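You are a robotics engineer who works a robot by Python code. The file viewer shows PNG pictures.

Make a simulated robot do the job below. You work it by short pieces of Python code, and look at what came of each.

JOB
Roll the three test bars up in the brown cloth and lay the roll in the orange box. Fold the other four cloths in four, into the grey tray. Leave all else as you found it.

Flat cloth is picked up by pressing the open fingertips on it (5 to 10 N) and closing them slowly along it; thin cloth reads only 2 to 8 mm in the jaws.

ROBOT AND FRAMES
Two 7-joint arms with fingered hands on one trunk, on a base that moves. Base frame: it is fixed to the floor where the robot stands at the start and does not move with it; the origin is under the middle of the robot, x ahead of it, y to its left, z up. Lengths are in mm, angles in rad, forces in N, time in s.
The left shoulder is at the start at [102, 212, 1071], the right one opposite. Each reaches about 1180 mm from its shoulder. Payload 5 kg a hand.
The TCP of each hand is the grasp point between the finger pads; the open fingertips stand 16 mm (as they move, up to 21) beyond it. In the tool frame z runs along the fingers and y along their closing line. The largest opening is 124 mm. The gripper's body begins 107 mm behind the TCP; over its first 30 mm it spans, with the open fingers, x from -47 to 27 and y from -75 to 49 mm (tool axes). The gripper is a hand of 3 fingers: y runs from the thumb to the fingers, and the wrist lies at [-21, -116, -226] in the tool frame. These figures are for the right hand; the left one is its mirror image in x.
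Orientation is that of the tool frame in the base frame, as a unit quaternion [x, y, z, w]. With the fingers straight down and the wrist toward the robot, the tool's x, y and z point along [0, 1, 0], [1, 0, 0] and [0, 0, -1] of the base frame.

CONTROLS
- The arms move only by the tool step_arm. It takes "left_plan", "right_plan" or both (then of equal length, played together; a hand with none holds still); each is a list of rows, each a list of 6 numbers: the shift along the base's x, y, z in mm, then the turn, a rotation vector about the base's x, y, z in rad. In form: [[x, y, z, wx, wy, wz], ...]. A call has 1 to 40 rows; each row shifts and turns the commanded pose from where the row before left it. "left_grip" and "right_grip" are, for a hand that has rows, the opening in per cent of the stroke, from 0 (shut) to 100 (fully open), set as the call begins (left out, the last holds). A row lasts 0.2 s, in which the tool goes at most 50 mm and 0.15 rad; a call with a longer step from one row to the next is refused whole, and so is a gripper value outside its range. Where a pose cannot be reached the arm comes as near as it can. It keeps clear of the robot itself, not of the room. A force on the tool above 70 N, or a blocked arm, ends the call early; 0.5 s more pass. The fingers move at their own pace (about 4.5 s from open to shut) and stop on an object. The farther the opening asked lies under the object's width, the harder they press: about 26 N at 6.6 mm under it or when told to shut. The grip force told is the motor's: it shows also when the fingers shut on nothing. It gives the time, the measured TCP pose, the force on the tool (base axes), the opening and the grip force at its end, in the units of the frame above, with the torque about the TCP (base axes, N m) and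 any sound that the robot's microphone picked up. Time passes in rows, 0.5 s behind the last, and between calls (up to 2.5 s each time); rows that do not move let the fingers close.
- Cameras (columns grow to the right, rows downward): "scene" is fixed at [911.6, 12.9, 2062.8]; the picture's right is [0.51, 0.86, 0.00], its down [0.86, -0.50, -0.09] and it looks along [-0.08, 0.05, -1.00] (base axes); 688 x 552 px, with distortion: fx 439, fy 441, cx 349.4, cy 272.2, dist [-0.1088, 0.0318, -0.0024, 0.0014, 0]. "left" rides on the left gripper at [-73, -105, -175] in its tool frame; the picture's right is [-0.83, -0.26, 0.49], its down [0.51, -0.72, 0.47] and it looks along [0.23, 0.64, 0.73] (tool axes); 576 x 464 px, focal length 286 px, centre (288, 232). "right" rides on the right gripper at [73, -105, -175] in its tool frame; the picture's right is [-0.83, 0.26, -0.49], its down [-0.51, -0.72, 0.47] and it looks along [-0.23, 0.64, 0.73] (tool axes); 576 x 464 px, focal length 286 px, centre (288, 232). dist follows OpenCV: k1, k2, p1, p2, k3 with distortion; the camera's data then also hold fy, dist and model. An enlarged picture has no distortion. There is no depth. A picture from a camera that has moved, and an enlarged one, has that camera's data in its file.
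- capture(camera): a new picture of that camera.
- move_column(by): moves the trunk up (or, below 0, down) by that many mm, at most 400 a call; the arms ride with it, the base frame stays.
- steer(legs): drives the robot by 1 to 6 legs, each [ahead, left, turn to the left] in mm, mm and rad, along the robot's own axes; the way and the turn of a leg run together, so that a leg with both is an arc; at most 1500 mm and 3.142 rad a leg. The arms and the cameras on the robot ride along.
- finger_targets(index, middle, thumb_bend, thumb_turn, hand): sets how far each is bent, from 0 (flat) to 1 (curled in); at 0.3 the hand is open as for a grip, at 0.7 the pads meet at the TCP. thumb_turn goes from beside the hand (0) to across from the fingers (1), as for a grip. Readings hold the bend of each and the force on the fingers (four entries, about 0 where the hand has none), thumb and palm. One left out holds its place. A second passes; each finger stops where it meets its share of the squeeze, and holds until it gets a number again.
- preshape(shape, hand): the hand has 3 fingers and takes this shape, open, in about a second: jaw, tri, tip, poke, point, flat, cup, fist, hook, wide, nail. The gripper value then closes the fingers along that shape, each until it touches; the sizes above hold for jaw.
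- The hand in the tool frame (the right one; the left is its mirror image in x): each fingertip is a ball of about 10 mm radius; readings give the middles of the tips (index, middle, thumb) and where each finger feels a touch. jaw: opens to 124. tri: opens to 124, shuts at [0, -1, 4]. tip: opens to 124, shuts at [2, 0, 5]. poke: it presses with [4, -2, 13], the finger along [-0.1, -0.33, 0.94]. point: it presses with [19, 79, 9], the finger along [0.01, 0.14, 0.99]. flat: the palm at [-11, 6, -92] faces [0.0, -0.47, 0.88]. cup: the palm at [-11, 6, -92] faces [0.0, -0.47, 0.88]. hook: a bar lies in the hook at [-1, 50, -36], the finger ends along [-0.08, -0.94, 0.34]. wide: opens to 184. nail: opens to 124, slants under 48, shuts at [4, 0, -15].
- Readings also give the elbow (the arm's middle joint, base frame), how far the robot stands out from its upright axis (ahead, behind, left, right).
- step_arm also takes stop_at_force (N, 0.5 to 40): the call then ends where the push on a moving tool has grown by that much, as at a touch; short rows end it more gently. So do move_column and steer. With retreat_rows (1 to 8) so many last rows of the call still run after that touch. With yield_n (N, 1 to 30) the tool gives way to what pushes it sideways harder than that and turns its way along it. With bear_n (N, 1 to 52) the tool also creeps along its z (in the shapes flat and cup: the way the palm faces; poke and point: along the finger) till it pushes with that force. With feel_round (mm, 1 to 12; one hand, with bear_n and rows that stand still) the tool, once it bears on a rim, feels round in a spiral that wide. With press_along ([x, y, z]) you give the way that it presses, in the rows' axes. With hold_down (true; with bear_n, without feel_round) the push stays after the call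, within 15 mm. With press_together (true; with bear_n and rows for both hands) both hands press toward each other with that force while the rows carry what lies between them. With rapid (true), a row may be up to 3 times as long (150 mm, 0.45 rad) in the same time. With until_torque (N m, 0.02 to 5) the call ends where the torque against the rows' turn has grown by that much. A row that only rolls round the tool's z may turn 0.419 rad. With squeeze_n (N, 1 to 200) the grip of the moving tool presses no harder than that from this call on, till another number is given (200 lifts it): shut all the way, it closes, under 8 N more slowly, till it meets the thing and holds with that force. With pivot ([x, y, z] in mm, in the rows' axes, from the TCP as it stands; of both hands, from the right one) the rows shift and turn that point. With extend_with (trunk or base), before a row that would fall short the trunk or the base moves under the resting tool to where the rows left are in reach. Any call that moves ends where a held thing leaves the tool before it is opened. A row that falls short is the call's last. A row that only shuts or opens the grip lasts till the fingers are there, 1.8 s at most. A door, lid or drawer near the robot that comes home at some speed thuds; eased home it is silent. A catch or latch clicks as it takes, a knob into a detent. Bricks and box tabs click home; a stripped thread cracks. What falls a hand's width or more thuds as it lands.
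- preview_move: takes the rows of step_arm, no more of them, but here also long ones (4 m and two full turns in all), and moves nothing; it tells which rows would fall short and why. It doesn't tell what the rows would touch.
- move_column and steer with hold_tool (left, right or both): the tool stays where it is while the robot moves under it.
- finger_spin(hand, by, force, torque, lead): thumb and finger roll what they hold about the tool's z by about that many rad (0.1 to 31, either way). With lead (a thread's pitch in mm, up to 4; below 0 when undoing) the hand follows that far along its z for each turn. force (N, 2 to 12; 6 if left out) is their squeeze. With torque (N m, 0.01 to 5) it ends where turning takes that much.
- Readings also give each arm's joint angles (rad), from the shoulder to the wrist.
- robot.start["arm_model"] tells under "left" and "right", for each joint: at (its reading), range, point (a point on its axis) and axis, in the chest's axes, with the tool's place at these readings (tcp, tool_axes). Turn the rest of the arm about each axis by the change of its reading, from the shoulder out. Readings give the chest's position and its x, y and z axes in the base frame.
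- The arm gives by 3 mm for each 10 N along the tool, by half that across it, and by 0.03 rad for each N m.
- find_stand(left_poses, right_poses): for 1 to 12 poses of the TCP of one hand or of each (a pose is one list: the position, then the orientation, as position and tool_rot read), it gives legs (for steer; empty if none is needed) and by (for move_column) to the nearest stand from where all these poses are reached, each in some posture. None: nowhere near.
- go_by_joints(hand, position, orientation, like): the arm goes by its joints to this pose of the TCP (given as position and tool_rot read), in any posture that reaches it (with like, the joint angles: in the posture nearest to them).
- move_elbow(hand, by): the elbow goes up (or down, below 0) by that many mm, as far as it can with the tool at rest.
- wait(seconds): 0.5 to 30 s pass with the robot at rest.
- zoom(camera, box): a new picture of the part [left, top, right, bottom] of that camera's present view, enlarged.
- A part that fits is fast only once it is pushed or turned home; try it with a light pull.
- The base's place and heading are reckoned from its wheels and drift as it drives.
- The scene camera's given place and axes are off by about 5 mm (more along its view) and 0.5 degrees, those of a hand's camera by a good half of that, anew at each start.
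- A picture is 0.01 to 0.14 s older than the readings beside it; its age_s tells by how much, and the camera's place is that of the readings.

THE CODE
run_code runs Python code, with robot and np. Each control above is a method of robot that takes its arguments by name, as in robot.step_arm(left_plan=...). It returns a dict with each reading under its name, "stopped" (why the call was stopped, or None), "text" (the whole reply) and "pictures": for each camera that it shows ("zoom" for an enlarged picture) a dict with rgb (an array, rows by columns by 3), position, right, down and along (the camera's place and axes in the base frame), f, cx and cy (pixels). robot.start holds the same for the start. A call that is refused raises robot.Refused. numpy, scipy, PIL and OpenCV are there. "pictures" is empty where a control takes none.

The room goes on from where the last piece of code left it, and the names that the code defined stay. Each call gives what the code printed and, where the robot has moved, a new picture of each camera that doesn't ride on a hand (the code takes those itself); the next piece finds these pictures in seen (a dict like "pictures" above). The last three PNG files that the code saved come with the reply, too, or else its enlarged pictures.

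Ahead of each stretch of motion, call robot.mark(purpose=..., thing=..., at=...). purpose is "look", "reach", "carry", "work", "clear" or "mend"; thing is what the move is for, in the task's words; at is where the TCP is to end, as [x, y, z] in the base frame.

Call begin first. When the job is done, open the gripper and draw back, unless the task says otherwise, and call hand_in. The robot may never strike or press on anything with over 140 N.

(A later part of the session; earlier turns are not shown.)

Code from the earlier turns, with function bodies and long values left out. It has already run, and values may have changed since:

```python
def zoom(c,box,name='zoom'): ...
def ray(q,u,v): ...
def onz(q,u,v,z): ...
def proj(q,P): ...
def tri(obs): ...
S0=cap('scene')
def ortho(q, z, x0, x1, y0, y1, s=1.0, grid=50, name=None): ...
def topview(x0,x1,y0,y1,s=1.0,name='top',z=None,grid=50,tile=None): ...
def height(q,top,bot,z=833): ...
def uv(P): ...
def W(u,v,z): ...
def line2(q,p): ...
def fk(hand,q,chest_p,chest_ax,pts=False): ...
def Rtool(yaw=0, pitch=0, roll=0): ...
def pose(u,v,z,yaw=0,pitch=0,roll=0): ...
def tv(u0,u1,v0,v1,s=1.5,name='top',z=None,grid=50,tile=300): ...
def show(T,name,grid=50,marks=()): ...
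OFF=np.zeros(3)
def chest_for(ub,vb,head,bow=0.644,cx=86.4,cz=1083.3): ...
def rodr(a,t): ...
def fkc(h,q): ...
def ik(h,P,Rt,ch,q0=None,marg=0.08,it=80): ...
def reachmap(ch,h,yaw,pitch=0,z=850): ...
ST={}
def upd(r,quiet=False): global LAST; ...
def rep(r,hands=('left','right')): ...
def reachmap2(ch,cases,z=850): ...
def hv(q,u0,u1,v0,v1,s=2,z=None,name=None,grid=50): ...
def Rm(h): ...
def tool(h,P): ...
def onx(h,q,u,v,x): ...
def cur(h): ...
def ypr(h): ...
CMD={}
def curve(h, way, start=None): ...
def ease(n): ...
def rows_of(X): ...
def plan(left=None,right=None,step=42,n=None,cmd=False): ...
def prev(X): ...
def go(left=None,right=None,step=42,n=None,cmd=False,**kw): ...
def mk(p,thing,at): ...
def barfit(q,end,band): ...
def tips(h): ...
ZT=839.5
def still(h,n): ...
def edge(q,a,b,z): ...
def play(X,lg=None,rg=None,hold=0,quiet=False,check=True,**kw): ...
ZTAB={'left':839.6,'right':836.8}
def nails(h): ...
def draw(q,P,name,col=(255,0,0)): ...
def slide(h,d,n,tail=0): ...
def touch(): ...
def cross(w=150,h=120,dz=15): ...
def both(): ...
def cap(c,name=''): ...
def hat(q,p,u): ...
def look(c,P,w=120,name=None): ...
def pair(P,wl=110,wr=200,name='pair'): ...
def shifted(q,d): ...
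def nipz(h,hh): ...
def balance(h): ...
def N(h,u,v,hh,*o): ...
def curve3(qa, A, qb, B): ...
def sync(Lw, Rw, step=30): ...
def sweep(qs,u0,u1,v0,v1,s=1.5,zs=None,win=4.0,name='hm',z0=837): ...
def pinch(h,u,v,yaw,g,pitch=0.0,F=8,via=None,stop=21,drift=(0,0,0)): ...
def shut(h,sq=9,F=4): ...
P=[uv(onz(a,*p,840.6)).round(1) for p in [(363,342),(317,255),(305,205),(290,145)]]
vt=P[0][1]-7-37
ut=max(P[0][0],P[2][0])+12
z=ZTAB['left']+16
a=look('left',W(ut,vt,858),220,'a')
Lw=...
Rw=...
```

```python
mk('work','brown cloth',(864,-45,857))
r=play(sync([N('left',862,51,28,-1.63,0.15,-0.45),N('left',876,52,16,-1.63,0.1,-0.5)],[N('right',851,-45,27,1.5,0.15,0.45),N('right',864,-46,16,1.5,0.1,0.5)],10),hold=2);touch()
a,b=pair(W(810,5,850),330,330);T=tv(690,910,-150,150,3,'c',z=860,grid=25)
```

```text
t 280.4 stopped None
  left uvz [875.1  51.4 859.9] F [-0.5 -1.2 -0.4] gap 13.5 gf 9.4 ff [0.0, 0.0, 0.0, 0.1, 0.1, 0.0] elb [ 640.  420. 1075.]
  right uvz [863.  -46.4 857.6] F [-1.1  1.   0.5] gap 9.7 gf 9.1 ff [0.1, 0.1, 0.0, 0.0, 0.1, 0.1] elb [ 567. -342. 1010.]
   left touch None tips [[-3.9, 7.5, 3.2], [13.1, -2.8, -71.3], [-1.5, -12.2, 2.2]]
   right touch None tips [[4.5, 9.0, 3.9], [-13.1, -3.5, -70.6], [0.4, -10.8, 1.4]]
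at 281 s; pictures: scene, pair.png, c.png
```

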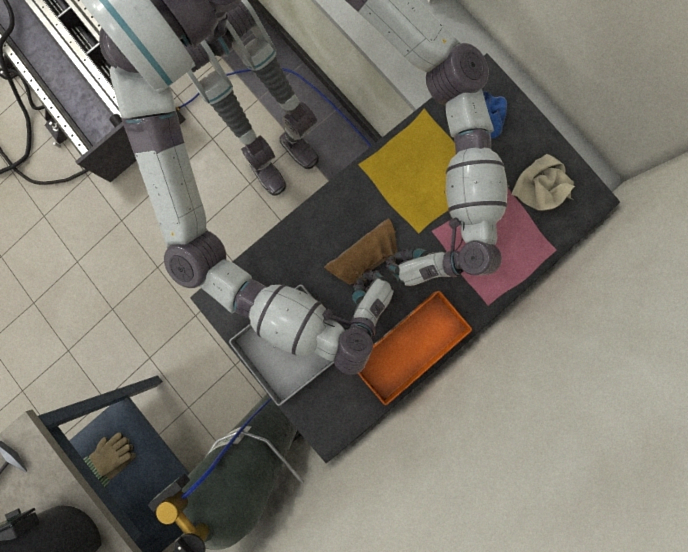

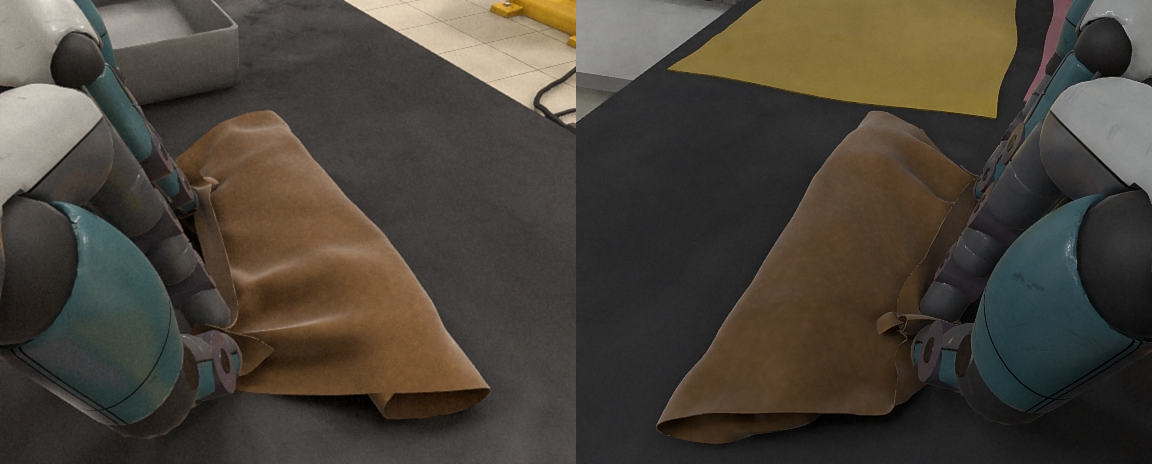

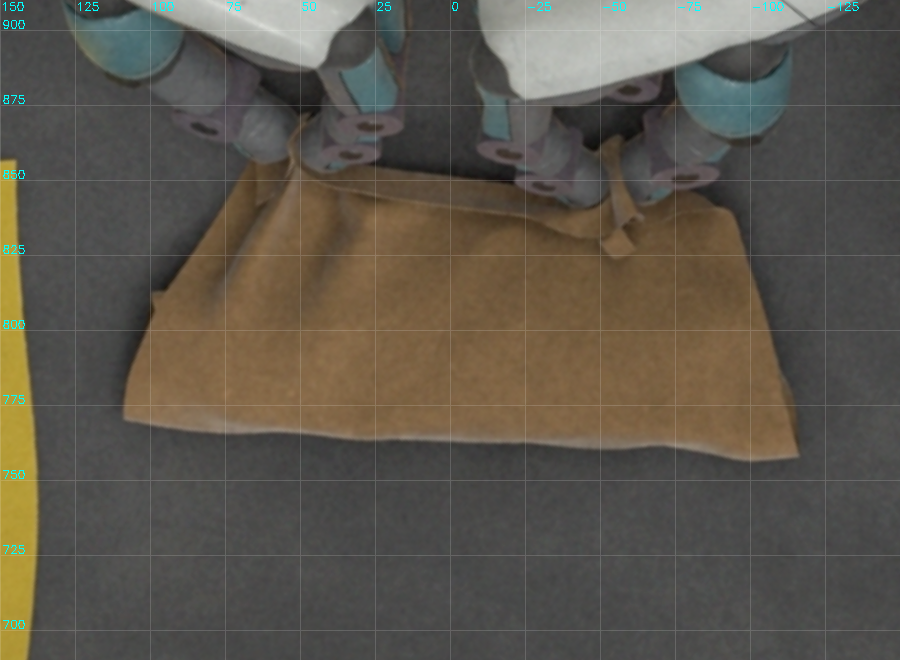

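```python
mk('clear','brown cloth',(875,-55,870))
r=play({'left':slide('left',[3,6,0],4),'right':slide('right',[3,-6,0],4)},lg=36,rg=36,quiet=True)
mk('reach','roll',(796,-45,900))
X=sync([(885,62,890,-1.55,0.05,-0.45),(860,75,925,-0.9,0,-0.38),(815,58,920,-0.25,0,-0.33),(798,48,905,-0.1,0,-0.33)],
       [(873,-56,888,1.45,0.05,0.45),(850,-70,922,0.85,0,0.38),(812,-54,917,0.2,0,0.33),(795,-45,902,0.05,0,0.33)],44)
r=play(X,lg=66,rg=66)
a,b=pair(W(805,3,850),330,330);T=tv(690,910,-150,150,3,'c',z=860,grid=25)
```

```text
t 285.3 stopped None
  left uvz [798.4  47.8 906.3] F [-0.3  0.1 -0.7] gap 65.3 gf 0.1 ff [0.0, 0.0, 0.0, 0.1, 0.0, 0.0] elb [ 562.  575. 1084.]
  right uvz [794.8 -45.4 901.6] F [ 0.2 -0.8  0.3] gap 64.8 gf 0.1 ff [0.1, 0.0, 0.0, 0.0, 0.0, 0.1] elb [ 411. -474.  988.]
at 285 s; pictures: scene, pair.png, c.png
```

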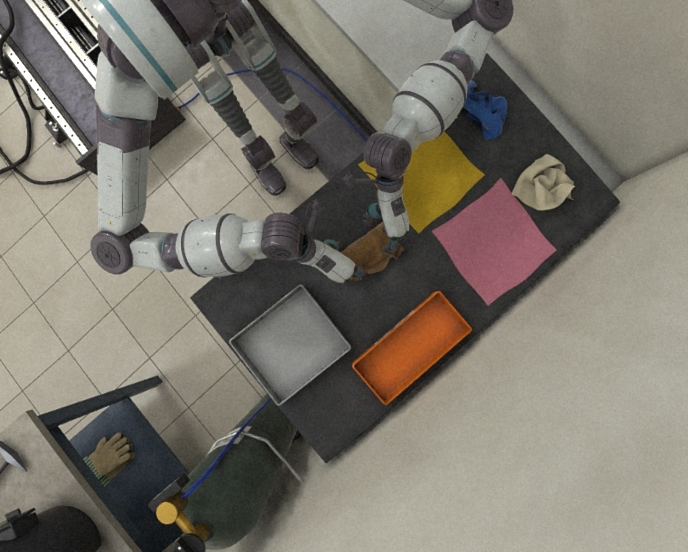

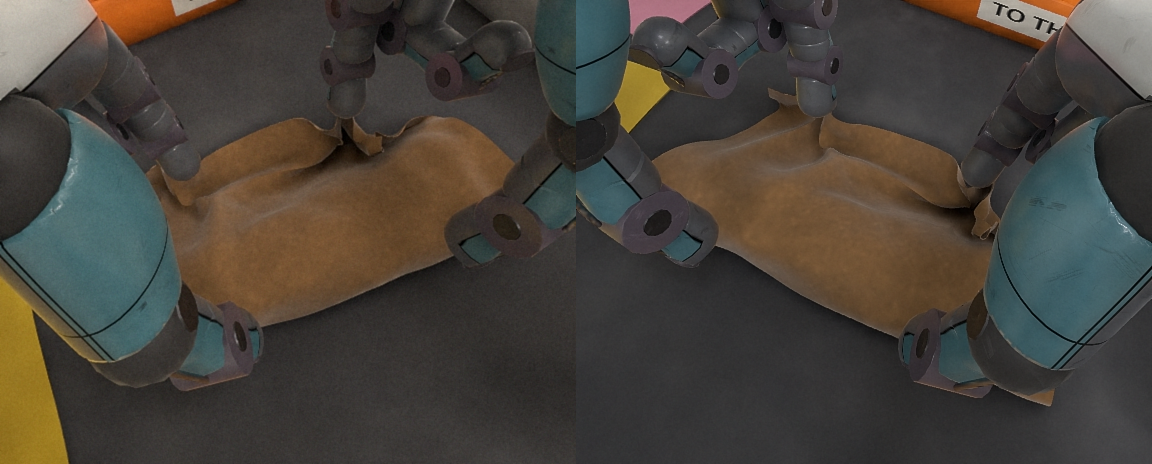

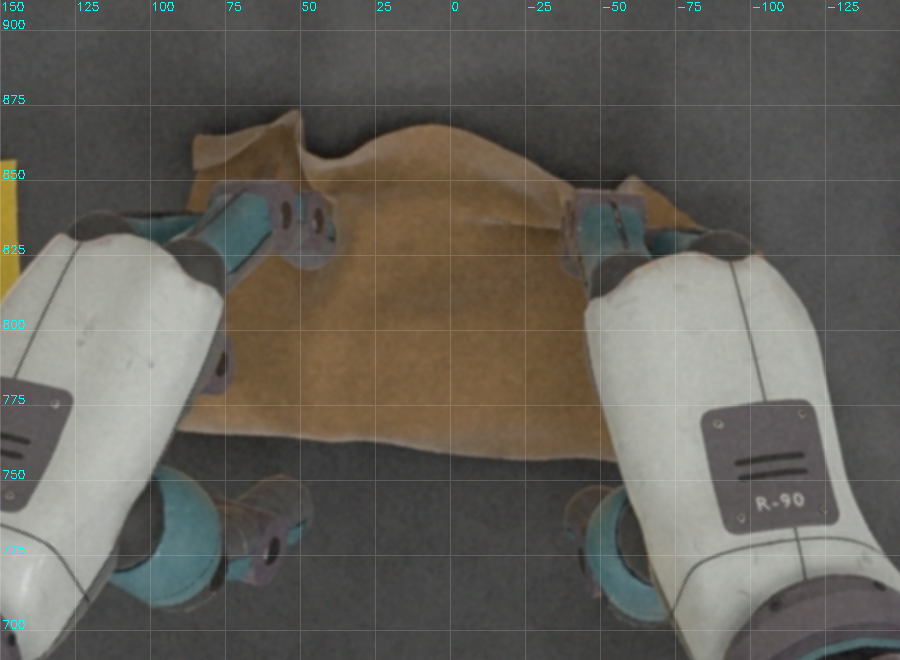

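```python
mk('reach','roll',(795,-32,856))
X=sync([(797,53,885,-0.1,0,-0.33),(797,53,858.5,-0.1,0,-0.33)],[(795,-32,882,0.05,0,0.33),(795,-32,855.7,0.05,0,0.33)],16)
r=play(X);touch()
r=play({h:still(h,10) for h in('left','right')},lg=0,rg=0,squeeze_n=18);touch()
a,b=pair(W(805,8,850),300,300);T=tv(690,910,-150,150,3,'c',z=860,grid=25)
```

```text
t 286.8 stopped None
  left uvz [796.7  53.6 858.3] F [-0.3  0.2 -0.6] gap 65.3 gf 0.0 ff [0.0, 0.0, 0.1, 0.1, 0.1, 0.1] elb [ 549.  577. 1066.]
  right uvz [794.8 -32.5 855.2] F [-0.5 -0.8  0.3] gap 64.8 gf 0.1 ff [0.1, 0.0, 0.1, 0.1, 0.0, 0.1] elb [ 404. -460.  968.]
   left touch None tips [[-0.9, 43.0, 4.9], [11.2, -3.9, -56.6], [-0.1, -43.7, 2.8]]
   right touch None tips [[-0.2, 42.1, 5.8], [-13.0, -4.5, -57.2], [-0.1, -44.5, 3.1]]
t 290.8 stopped None
  left uvz [796.9  53.9 858.3] F [ 0.6  1.9 -0.5] gap 21.3 gf 17.8 ff [0.3, 0.1, 0.1, 0.0, 1.6, 0.1] elb [ 549.  577. 1065.]
  right uvz [794.9 -32.5 855.8] F [ 5.1 -1.6  0.7] gap 24.8 gf 18.4 ff [0.2, 0.0, 0.0, 0.0, 0.3, 0.0] elb [ 404. -460.  967.]
   left touch [[-4.2, 11.8, 6.9], None, [0.2, -20.0, 4.1]] tips [[-3.0, 21.6, 6.7], [11.6, -1.5, -71.1], [-1.9, -30.1, 3.2]]
   right touch [None, None, [-0.6, -21.5, 4.0]] tips [[2.1, 20.0, 6.5], [-11.2, -3.0, -70.4], [0.5, -29.5, 3.9]]
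at 292 s; pictures: scene, pair.png, c.png
```

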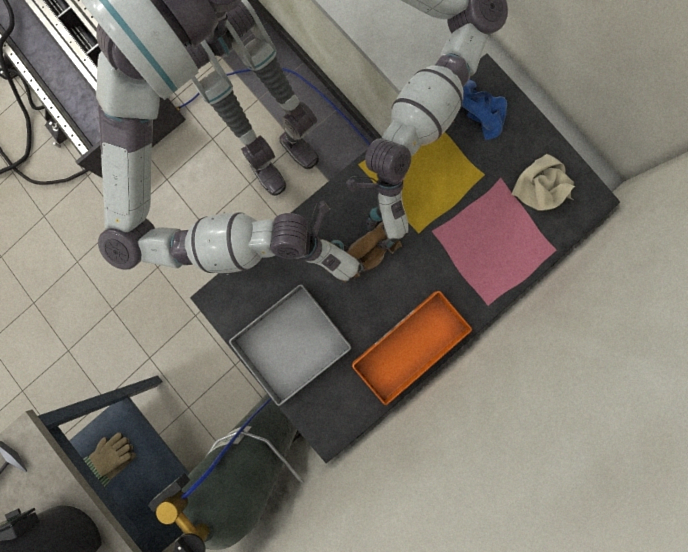

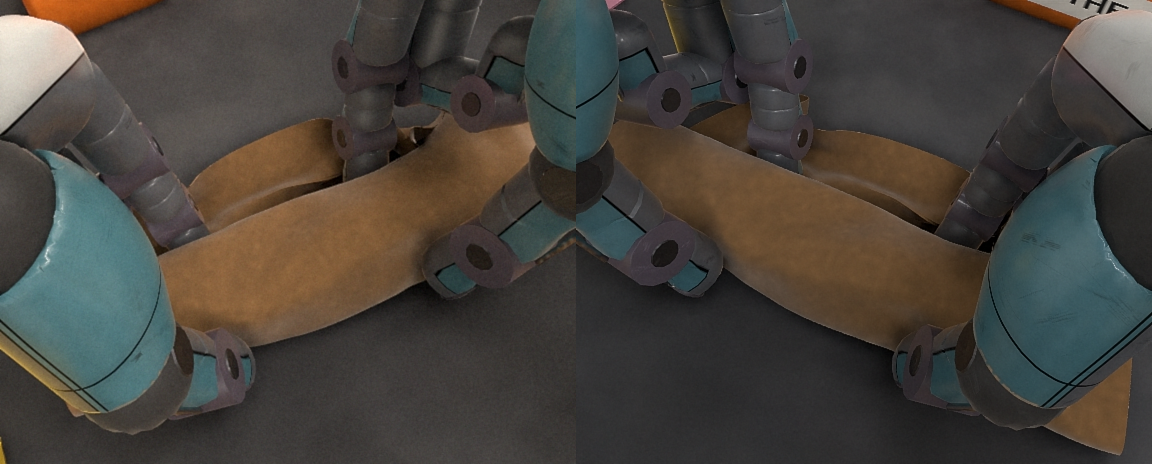

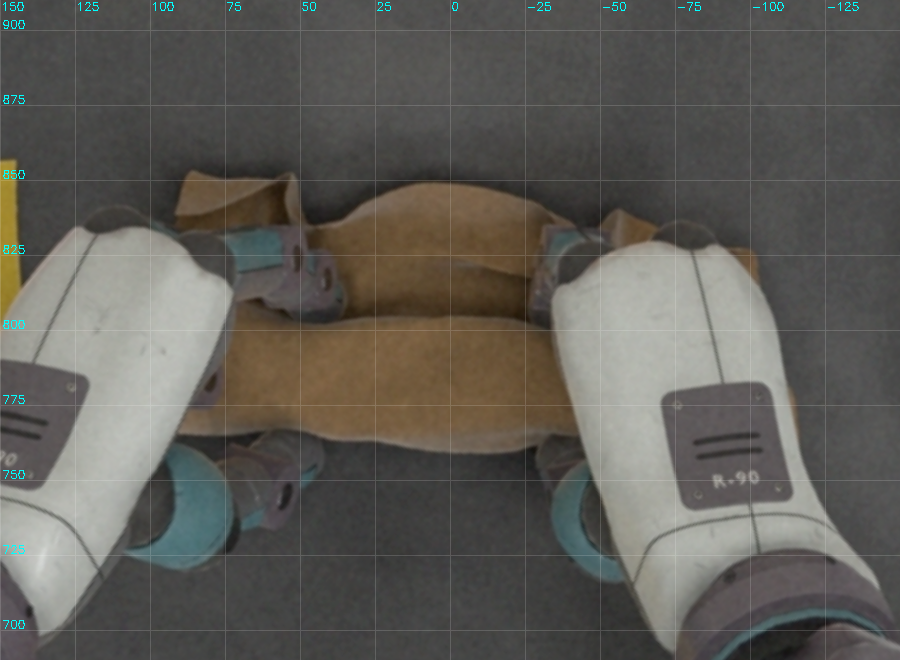

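```python
mk('carry','roll',(797,-32,915))
X={'left':slide('left',[2,0,25],5,1),'right':slide('right',[2,0,25],5,1)}
r=play(X);touch()
w=-(ST['left_ft_force'][2]+ST['right_ft_force'][2]);print(w)
if w>6.5:
    r=play({'left':slide('left',[10,0,40],4,2),'right':slide('right',[10,0,40],4,2)})
a,b=pair(W(815,8,890),330,330);T=tv(690,910,-150,150,3,'c',z=915,grid=25)
```

```text
t 294.1 stopped None
  left uvz [798.9  53.5 881.3] F [ 0.7  2.2 -3.8] gap 21.3 gf 18.7 ff [0.3, 0.1, 0.0, 0.0, 1.6, 0.0] elb [ 554.  577. 1074.]
  right uvz [797.1 -32.4 878.7] F [-0.4 -3.3 -4.8] gap 24.6 gf 17.9 ff [0.1, 0.1, 0.0, 0.0, 1.3, 0.0] elb [ 413. -460.  974.]
   left touch [[-4.0, 12.2, 7.2], None, [0.5, -20.4, 3.8]] tips [[-3.0, 21.6, 6.7], [11.6, -1.5, -71.1], [-0.3, -29.4, 4.2]]
   right touch [None, None, [-1.1, -21.0, 3.4]] tips [[2.1, 20.0, 6.5], [-11.2, -3.0, -70.4], [-0.1, -31.4, 4.2]]
8.6
t 295.7 stopped None
  left uvz [809.3  53.7 921.3] F [ 0.   2.5 -4.1] gap 21.1 gf 18.2 ff [0.4, 0.0, 0.0, 0.1, 1.6, 0.0] elb [ 566.  577. 1095.]
  right uvz [807.4 -32.2 919.1] F [-0.1 -3.5 -5.1] gap 24.6 gf 18.3 ff [0.2, 0.1, 0.0, 0.0, 1.3, 0.0] elb [ 434. -460.  988.]
at 297 s; pictures: scene, pair.png, c.png
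```

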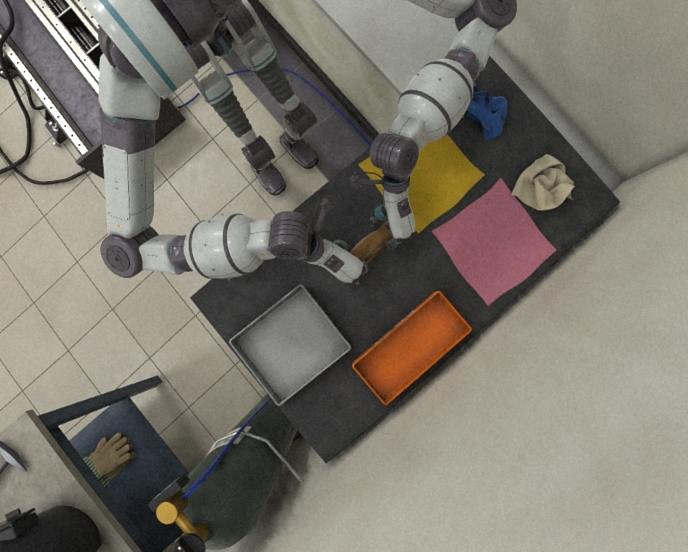

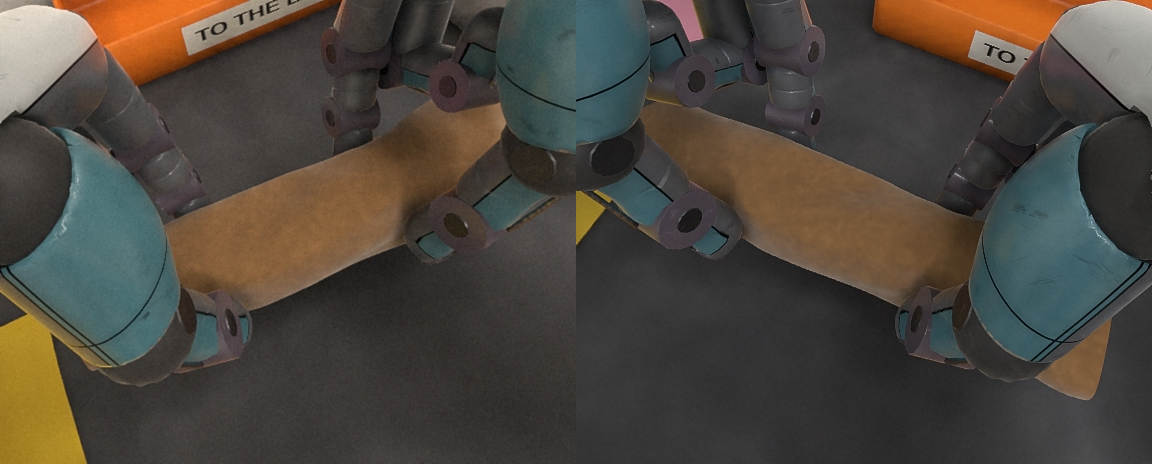

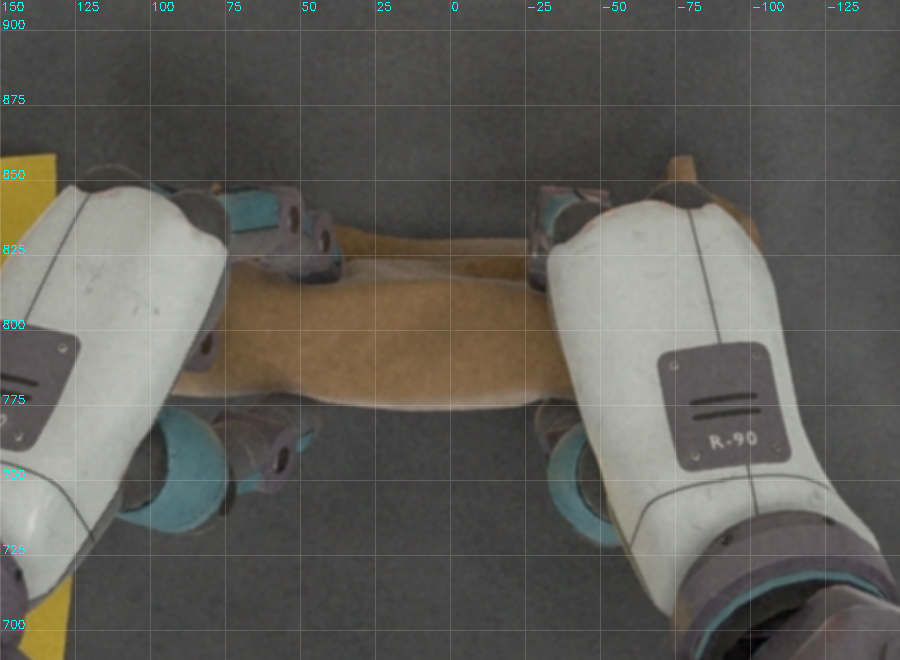

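```python
print([uv(onz(S0,*p,889)).round() for p in [(437,291),(473,329),(387,405),(352,364)]])
def rollpose(u,dv,hb,p=0):
    return (u+1.5,53.7+dv,ZTAB['left']+18+hb,-0.1,p,-0.33),(u,-32.2+dv,ZTAB['right']+18.3+hb,0.05,p,0.33)
def rollgo(ws,step=30,**kw):
    P=[rollpose(*w) for w in ws];return play(sync([p[0] for p in P],[p[1] for p in P],step),**kw)
mk('carry','roll',(1062,-102,898))
r=rollgo([(900,-35,66,0),(1000,-67,62,-0.05),(1050,-70,60,-0.15),(1060,-70,55,-0.22),(1061,-70,43,-0.25)],step=32,hold=1);touch()
both();T=tv(980,1190,-250,120,2.6,'c',z=885,grid=25)
```

```text
[array([1007.,   73.,  889.]), array([1146.,   81.,  889.]), array([1148., -225.,  889.]), array([1006., -225.,  889.])]
t 300.1 stopped None
  left uvz [1062.7  -17.2  901.8] F [ 0.2 -1.7 -3.8] gap 21.1 gf 17.5 ff [0.3, 0.1, 0.0, 0.0, 2.0, 0.0] elb [ 673.  369. 1131.]
  right uvz [1061.2 -102.5  898.8] F [-0.5  0.8 -4.5] gap 24.6 gf 17.9 ff [0.3, 0.0, 0.1, 0.0, 1.2, 0.0] elb [ 593. -343. 1049.]
   left touch [[-3.5, 11.4, 7.3], None, [0.0, -20.1, 4.3]] tips [[-3.0, 21.6, 6.7], [11.6, -1.5, -71.1], [-0.9, -29.4, 3.9]]
   right touch [None, None, [-0.4, -21.1, 3.9]] tips [[1.8, 21.1, 5.8], [-11.2, -3.0, -70.4], [0.6, -30.3, 3.8]]
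at 301 s; pictures: scene, both.png, c.png
```

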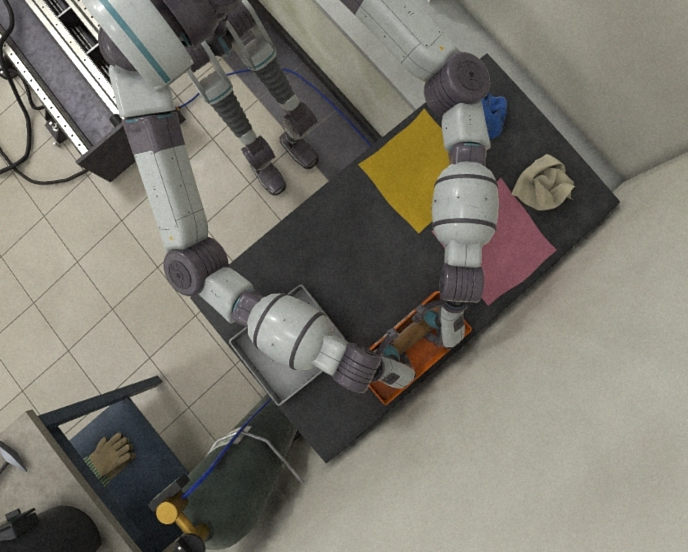

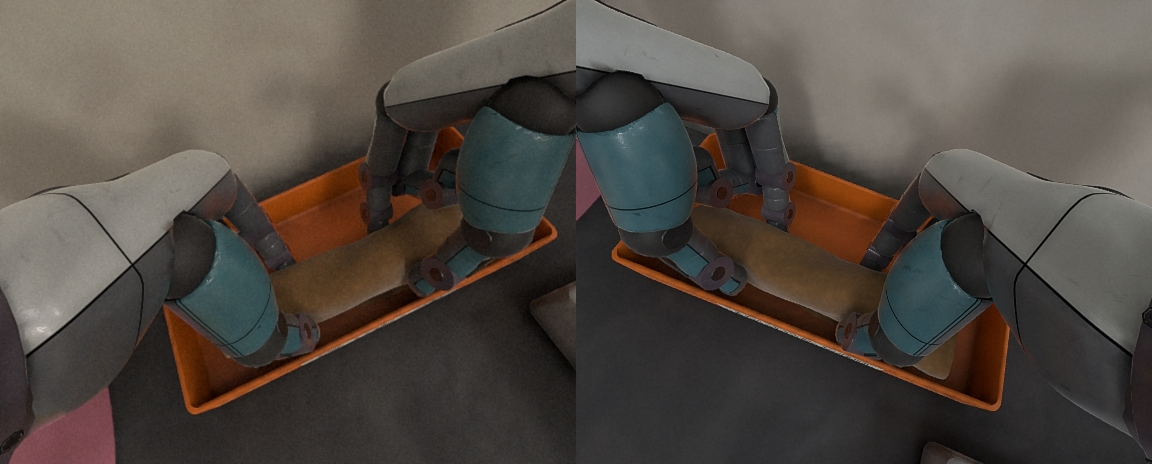

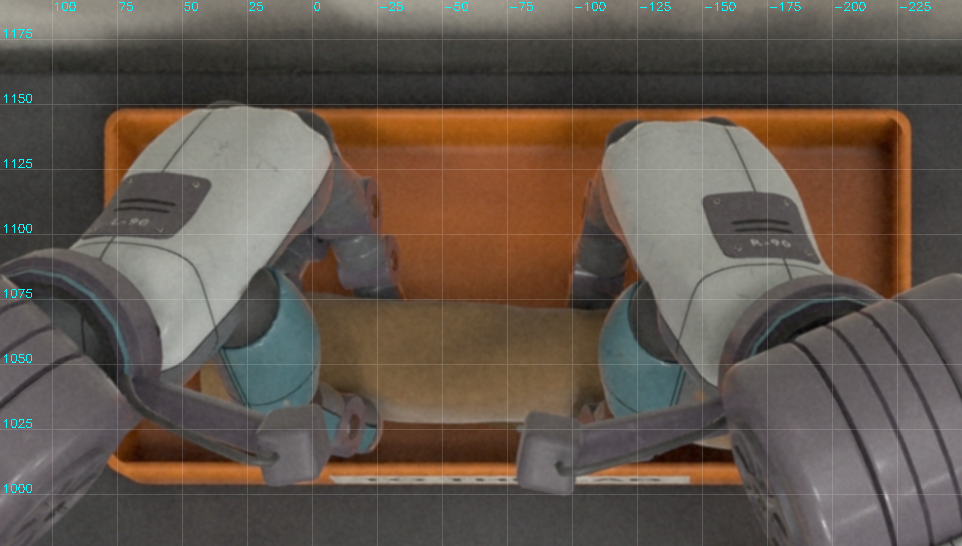

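```python
mk('carry','roll',(1095,-102,859))
r=rollgo([(1068,-70,30,-0.22),(1082,-70,17,-0.12),(1095,-70,8,0.0)],step=10,hold=1)
r=rollgo([(1097,-70,1,0.02)],step=3,stop_at_force=4);touch()
both();T=tv(980,1190,-250,120,2.6,'c',z=860,grid=25)
```

```text
t 304.2 stopped None
  left uvz [1096.5  -16.3  865. ] F [-0.  -2.  -2.7] gap 21.1 gf 17.6 ff [0.4, 0.0, 0.0, 0.0, 2.1, 0.1] elb [ 661.  383. 1104.]
  right uvz [1094.7 -102.   863.2] F [-0.   1.  -4.5] gap 24.6 gf 18.5 ff [0.3, 0.0, 0.0, 0.0, 1.1, 0.0] elb [ 569. -349. 1019.]
t 305.5 stopped stopped in row 4 (right hand): the force on the tool changed by as much as was asked; the commanded pose now lies on the row's line, as far along as the tool got
  left uvz [1097.2  -16.7  864. ] F [-0.1 -1.1 -1.4] gap 21.1 gf 17.6 ff [0.4, 0.0, 0.0, 0.0, 2.1, 0.0] elb [ 660.  384. 1101.]
  right uvz [1095.9 -102.3  861. ] F [-0.5 -0.  -3. ] gap 24.3 gf 18.5 ff [0.3, 0.0, 0.1, 0.0, 1.2, 0.1] elb [ 566. -349. 1015.]
  >> ["stopped in row 4 (right hand): the force on the tool changed by as much as was asked; the commanded pose now lies on the row's line, as far along as the tool got"]
   left touch [[-4.9, 12.3, 6.8], None, [0.0, -19.4, 3.5]] tips [[-3.0, 21.6, 6.7], [11.6, -1.5, -71.1], [-0.9, -30.2, 4.4]]
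   right touch [[3.2, 10.3, 5.2], None, [-0.3, -20.6, 4.2]] tips [[2.2, 19.8, 5.8], [-11.2, -3.0, -70.4], [0.1, -31.0, 4.3]]
at 306 s; pictures: scene, both.png, c.png
```

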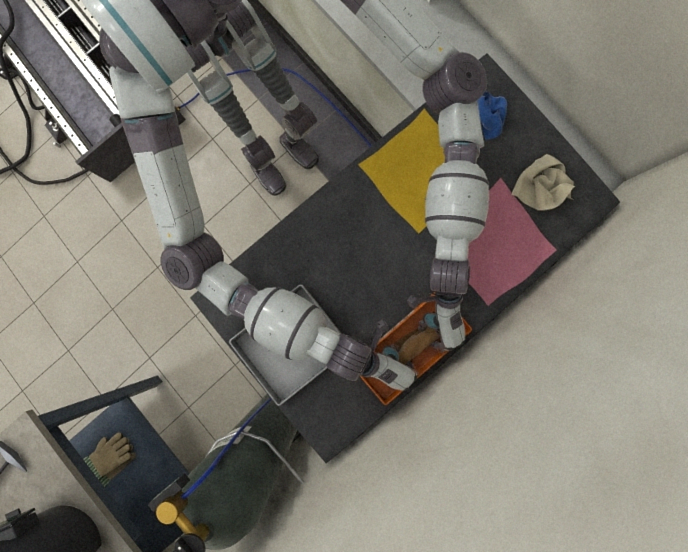

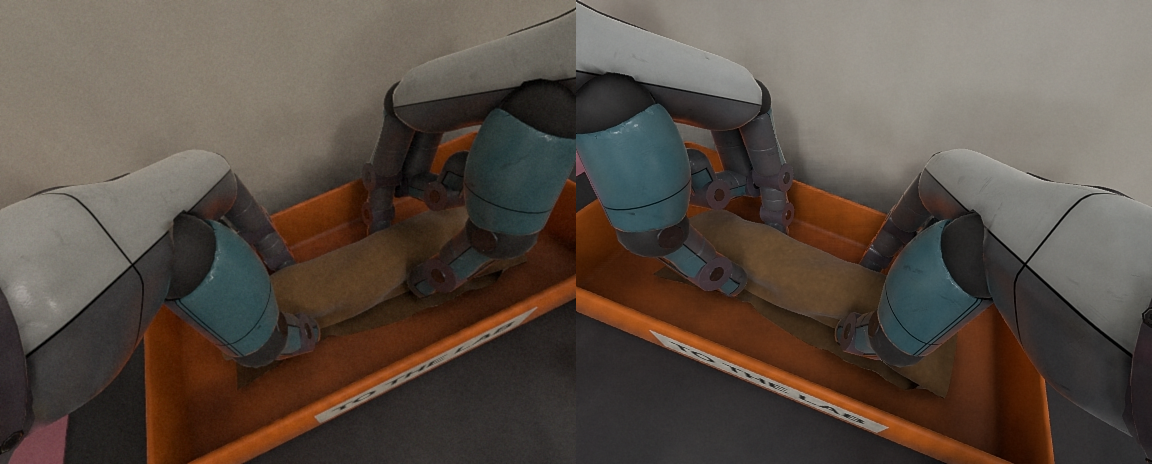

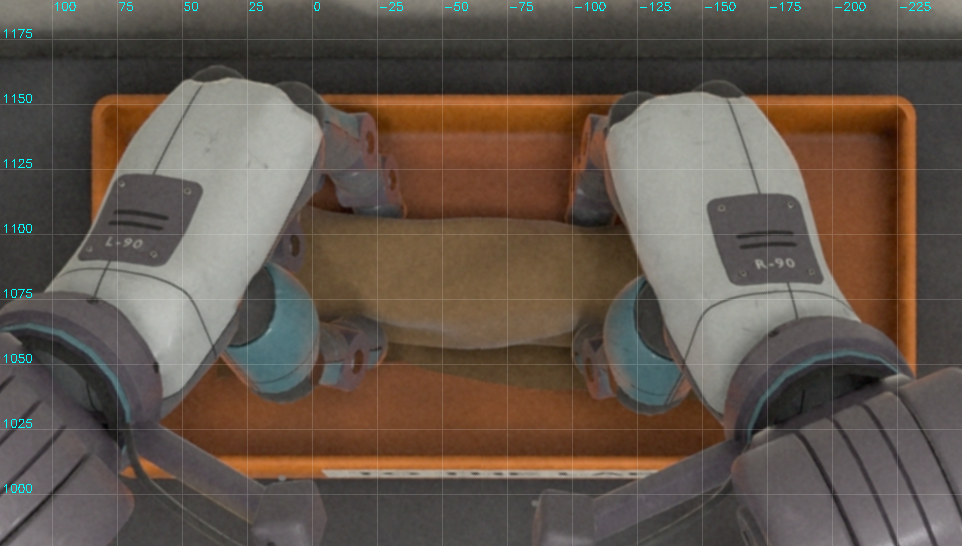

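```python
CMD['left']=np.r_[cur('left')[0],ypr('left')];CMD['right']=np.r_[cur('right')[0],ypr('right')]
r=play({'left':slide('left',[0,0,-1.5],2),'right':slide('right',[0,0,-2.5],2)})
mk('clear','roll',(1085,-110,935))
r=play({'left':slide('left',[-4,0,0],3,1),'right':slide('right',[-4,0,0],3,1)},lg=44,rg=44)
X=sync([(1093,-12,895,-0.1,0,-0.33),(1075,0,945,-0.15,0,-0.3),(1000,50,975,-0.4,0,-0.2)],[(1092,-107,892,0.05,0,0.33),(1074,-115,942,0.1,0,0.3),(1000,-130,975,0.35,0,0.2)],36)
r=play(X)
both();T=tv(980,1190,-250,120,2.6,'c',z=860,grid=25);a,b=pair(W(1085,-65,855),300,300)
```

```text
t 306.5 stopped None
  left uvz [1097.1  -16.3  863.2] F [-1.2 -1.5  1.4] gap 21.1 gf 17.7 ff [0.4, 0.0, 0.0, 0.0, 2.2, 0.0] elb [ 659.  385. 1100.]
  right uvz [1095.9 -102.1  860.5] F [-0.4  0.1  0.4] gap 24.3 gf 17.9 ff [0.4, 0.1, 0.0, 0.0, 1.1, 0.1] elb [ 566. -349. 1015.]
t 307.8 stopped None
  left uvz [1092.4  -15.7  862. ] F [ 0.   0.  -0.5] gap 44.8 gf 0.0 ff [0.0, 0.0, 0.1, 0.0, 0.1, 0.0] elb [ 658.  388. 1099.]
  right uvz [1091.5 -102.2  858.5] F [ 0.2 -1.   0.5] gap 44.0 gf 0.1 ff [0.0, 0.1, 0.1, 0.1, 0.6, 0.1] elb [ 564. -352. 1013.]
t 309.8 stopped None
  left uvz [1000.5   49.9  974.4] F [-0.  -0.2 -0.6] gap 44.8 gf 0.0 ff [0.0, 0.0, 0.0, 0.1, 0.0, 0.1] elb [ 638.  496. 1154.]
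  right uvz [1000.6 -129.3  975.3] F [ 0.  -0.5  0.5] gap 44.0 gf 0.1 ff [0.0, 0.0, 0.0, 0.0, 0.1, 0.1] elb [ 538. -424. 1058.]
at 310 s; pictures: scene, both.png, c.png, pair.png
```

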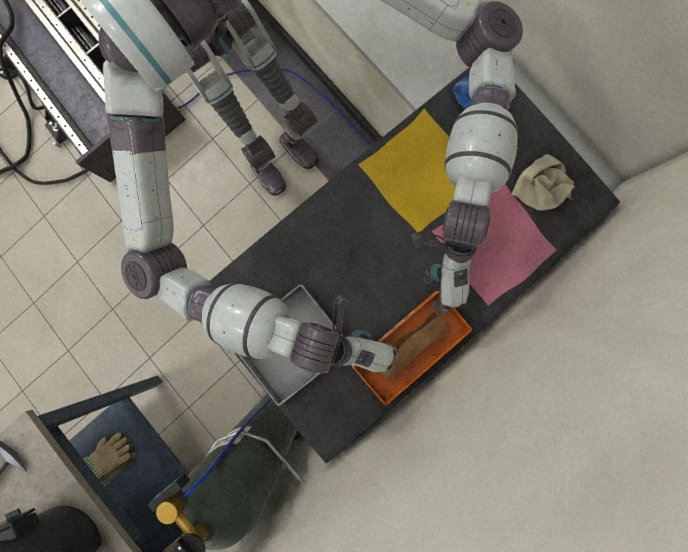

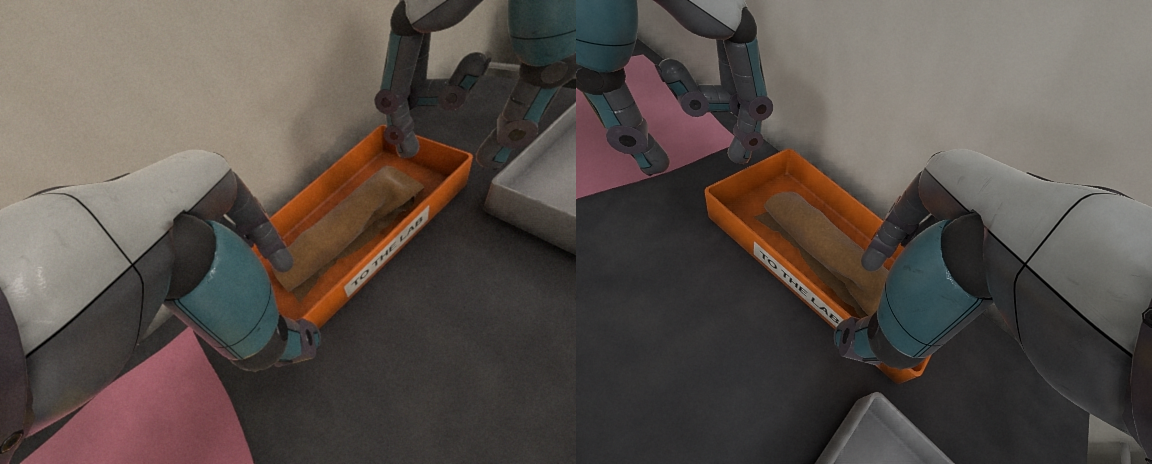

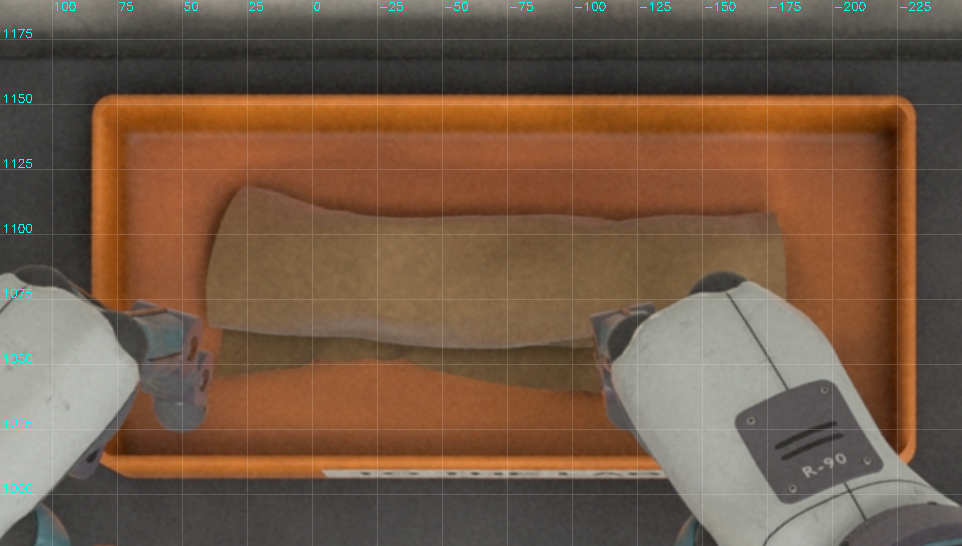

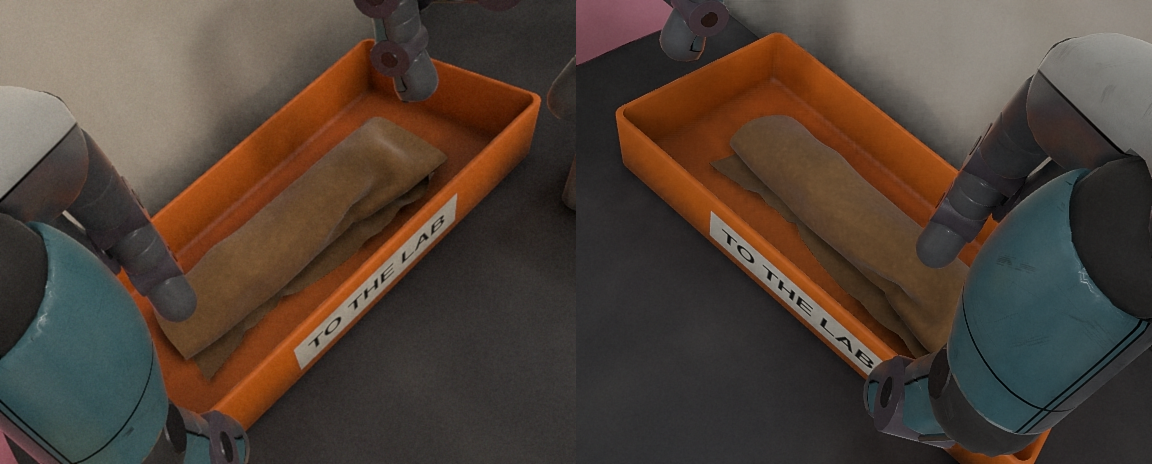

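```python
import inspect
q=cap('scene','scene.png')
tv(520,1220,-480,720,0.9,'top.png',z=840,grid=50)
```

```text
at 310 s; pictures: scene.png.png, top.png.png
```

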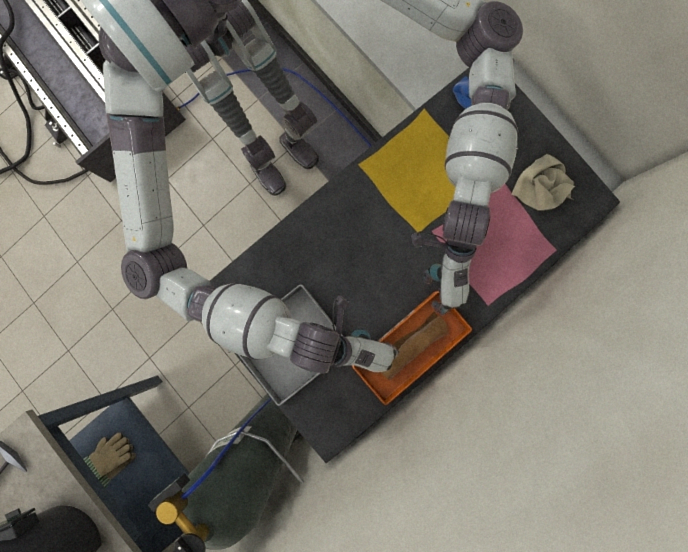

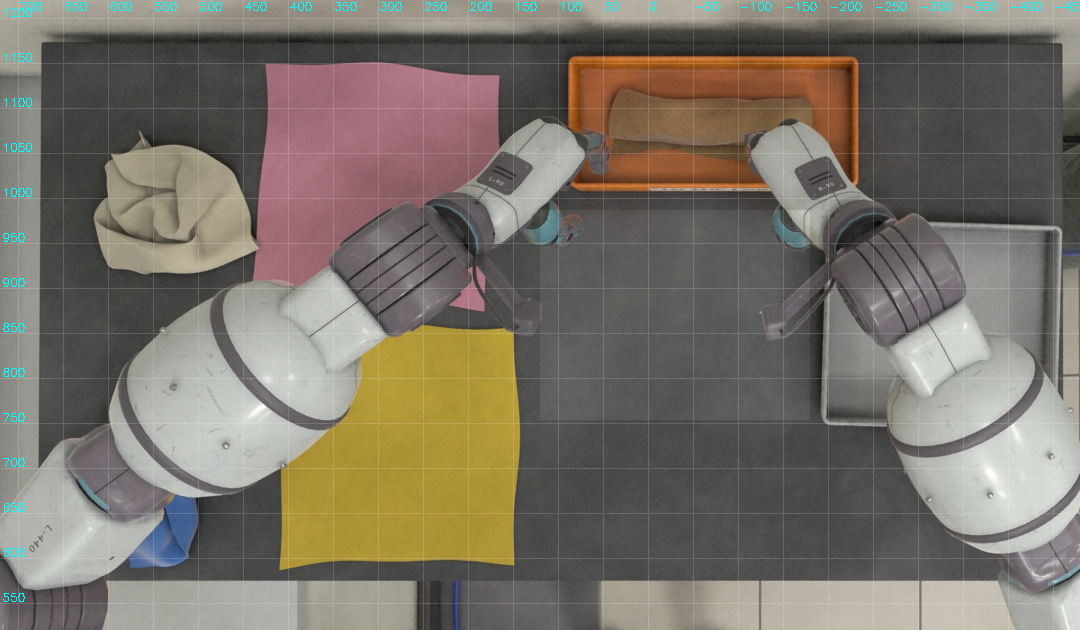

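```python
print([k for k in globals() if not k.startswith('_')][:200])
print(OFF, ZT)
T=hv(shifted(S0,OFF),560,1180,120,700,1.6,z=840,name='s0',grid=50)
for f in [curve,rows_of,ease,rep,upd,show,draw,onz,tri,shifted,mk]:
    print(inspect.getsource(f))
X=plan([(800,330,960,-0.2,0,-0.1),(729,400,915,0,0,0),(729,400,856,0,0,0)],[(850,60,965,0.2,0,0.1),(735,161,915,0,0,0),(735,161,853,0,0,0)])
print(robot.preview_move(**{h+'_plan':rows_of(x) for h,x in X.items()})['text'])
print(ST['left_fingertips'],ST['right_fingertips'])
```

```text
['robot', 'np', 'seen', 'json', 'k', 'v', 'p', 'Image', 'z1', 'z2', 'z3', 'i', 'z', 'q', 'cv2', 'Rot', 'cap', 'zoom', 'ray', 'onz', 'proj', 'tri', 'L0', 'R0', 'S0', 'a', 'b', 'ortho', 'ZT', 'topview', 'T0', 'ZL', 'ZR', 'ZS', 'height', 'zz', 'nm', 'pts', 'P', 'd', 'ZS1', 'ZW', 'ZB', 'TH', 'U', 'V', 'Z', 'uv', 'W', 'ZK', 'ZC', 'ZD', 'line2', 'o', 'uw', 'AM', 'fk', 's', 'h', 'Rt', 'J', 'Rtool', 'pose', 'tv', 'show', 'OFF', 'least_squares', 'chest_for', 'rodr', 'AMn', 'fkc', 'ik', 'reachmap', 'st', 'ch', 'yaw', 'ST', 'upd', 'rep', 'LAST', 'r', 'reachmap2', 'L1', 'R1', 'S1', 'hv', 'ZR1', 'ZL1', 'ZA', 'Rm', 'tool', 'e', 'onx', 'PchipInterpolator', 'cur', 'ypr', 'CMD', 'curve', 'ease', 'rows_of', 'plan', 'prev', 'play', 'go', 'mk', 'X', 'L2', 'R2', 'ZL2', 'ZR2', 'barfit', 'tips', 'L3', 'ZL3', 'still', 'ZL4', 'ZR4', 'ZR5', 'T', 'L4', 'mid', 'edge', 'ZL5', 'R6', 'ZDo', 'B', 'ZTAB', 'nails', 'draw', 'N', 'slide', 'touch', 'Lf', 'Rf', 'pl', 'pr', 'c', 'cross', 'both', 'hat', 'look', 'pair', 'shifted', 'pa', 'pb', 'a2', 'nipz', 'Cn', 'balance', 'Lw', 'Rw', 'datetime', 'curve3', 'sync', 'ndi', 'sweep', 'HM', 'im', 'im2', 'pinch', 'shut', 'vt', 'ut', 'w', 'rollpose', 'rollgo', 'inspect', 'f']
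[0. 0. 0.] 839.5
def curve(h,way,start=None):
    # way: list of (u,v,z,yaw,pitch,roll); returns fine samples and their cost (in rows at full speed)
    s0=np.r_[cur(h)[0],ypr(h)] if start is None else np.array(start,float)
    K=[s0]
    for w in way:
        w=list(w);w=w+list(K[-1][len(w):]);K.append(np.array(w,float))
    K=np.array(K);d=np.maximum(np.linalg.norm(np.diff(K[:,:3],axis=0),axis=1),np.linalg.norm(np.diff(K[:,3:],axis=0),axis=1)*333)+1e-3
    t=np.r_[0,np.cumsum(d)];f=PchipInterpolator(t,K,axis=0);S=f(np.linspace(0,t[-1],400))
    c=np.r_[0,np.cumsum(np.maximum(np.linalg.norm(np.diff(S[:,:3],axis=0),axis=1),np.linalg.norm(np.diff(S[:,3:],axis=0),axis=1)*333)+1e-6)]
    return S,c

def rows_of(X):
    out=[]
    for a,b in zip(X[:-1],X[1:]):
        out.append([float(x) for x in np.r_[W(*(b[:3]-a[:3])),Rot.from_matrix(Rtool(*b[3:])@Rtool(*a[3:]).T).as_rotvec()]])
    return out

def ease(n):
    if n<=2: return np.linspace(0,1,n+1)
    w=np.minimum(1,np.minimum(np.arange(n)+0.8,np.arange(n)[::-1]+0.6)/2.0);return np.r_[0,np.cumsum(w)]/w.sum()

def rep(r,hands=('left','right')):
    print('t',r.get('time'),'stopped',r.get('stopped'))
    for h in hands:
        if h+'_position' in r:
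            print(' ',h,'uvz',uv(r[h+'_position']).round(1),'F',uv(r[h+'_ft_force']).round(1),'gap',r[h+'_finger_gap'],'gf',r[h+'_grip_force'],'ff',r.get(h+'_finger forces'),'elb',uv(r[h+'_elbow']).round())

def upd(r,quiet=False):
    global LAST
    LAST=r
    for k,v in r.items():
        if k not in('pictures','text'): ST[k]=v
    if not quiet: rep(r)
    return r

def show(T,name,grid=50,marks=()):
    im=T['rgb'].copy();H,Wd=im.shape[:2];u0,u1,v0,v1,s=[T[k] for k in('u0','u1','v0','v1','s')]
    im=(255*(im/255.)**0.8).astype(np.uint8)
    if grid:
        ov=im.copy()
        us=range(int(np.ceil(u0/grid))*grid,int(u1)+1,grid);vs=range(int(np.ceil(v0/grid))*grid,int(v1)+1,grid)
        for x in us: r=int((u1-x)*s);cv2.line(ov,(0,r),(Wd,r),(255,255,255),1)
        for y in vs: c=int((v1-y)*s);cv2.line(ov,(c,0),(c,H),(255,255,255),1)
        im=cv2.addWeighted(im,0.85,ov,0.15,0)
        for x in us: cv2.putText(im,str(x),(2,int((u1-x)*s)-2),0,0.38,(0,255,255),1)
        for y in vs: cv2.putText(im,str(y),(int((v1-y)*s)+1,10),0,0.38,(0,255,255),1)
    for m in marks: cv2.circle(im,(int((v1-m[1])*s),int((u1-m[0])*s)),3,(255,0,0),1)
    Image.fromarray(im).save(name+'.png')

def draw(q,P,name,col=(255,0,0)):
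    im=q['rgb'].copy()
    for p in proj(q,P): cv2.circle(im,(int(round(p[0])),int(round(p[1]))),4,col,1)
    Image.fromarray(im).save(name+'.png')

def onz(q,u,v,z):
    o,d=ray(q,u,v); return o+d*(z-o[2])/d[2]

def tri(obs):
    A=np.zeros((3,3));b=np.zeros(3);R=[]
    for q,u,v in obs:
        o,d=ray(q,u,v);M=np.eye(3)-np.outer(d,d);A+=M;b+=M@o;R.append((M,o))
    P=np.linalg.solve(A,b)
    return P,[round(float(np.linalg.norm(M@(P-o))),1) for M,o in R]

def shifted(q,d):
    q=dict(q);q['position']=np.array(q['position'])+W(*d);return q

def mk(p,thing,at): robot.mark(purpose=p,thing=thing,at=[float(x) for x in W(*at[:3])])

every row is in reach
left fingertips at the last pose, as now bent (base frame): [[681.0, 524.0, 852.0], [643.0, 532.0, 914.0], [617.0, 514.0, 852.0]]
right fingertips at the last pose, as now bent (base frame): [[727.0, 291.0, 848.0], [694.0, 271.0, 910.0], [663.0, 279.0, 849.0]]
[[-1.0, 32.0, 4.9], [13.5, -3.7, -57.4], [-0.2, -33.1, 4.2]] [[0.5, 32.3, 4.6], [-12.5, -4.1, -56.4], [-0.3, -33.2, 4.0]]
at 310 s; pictures: scene, s0.png
```

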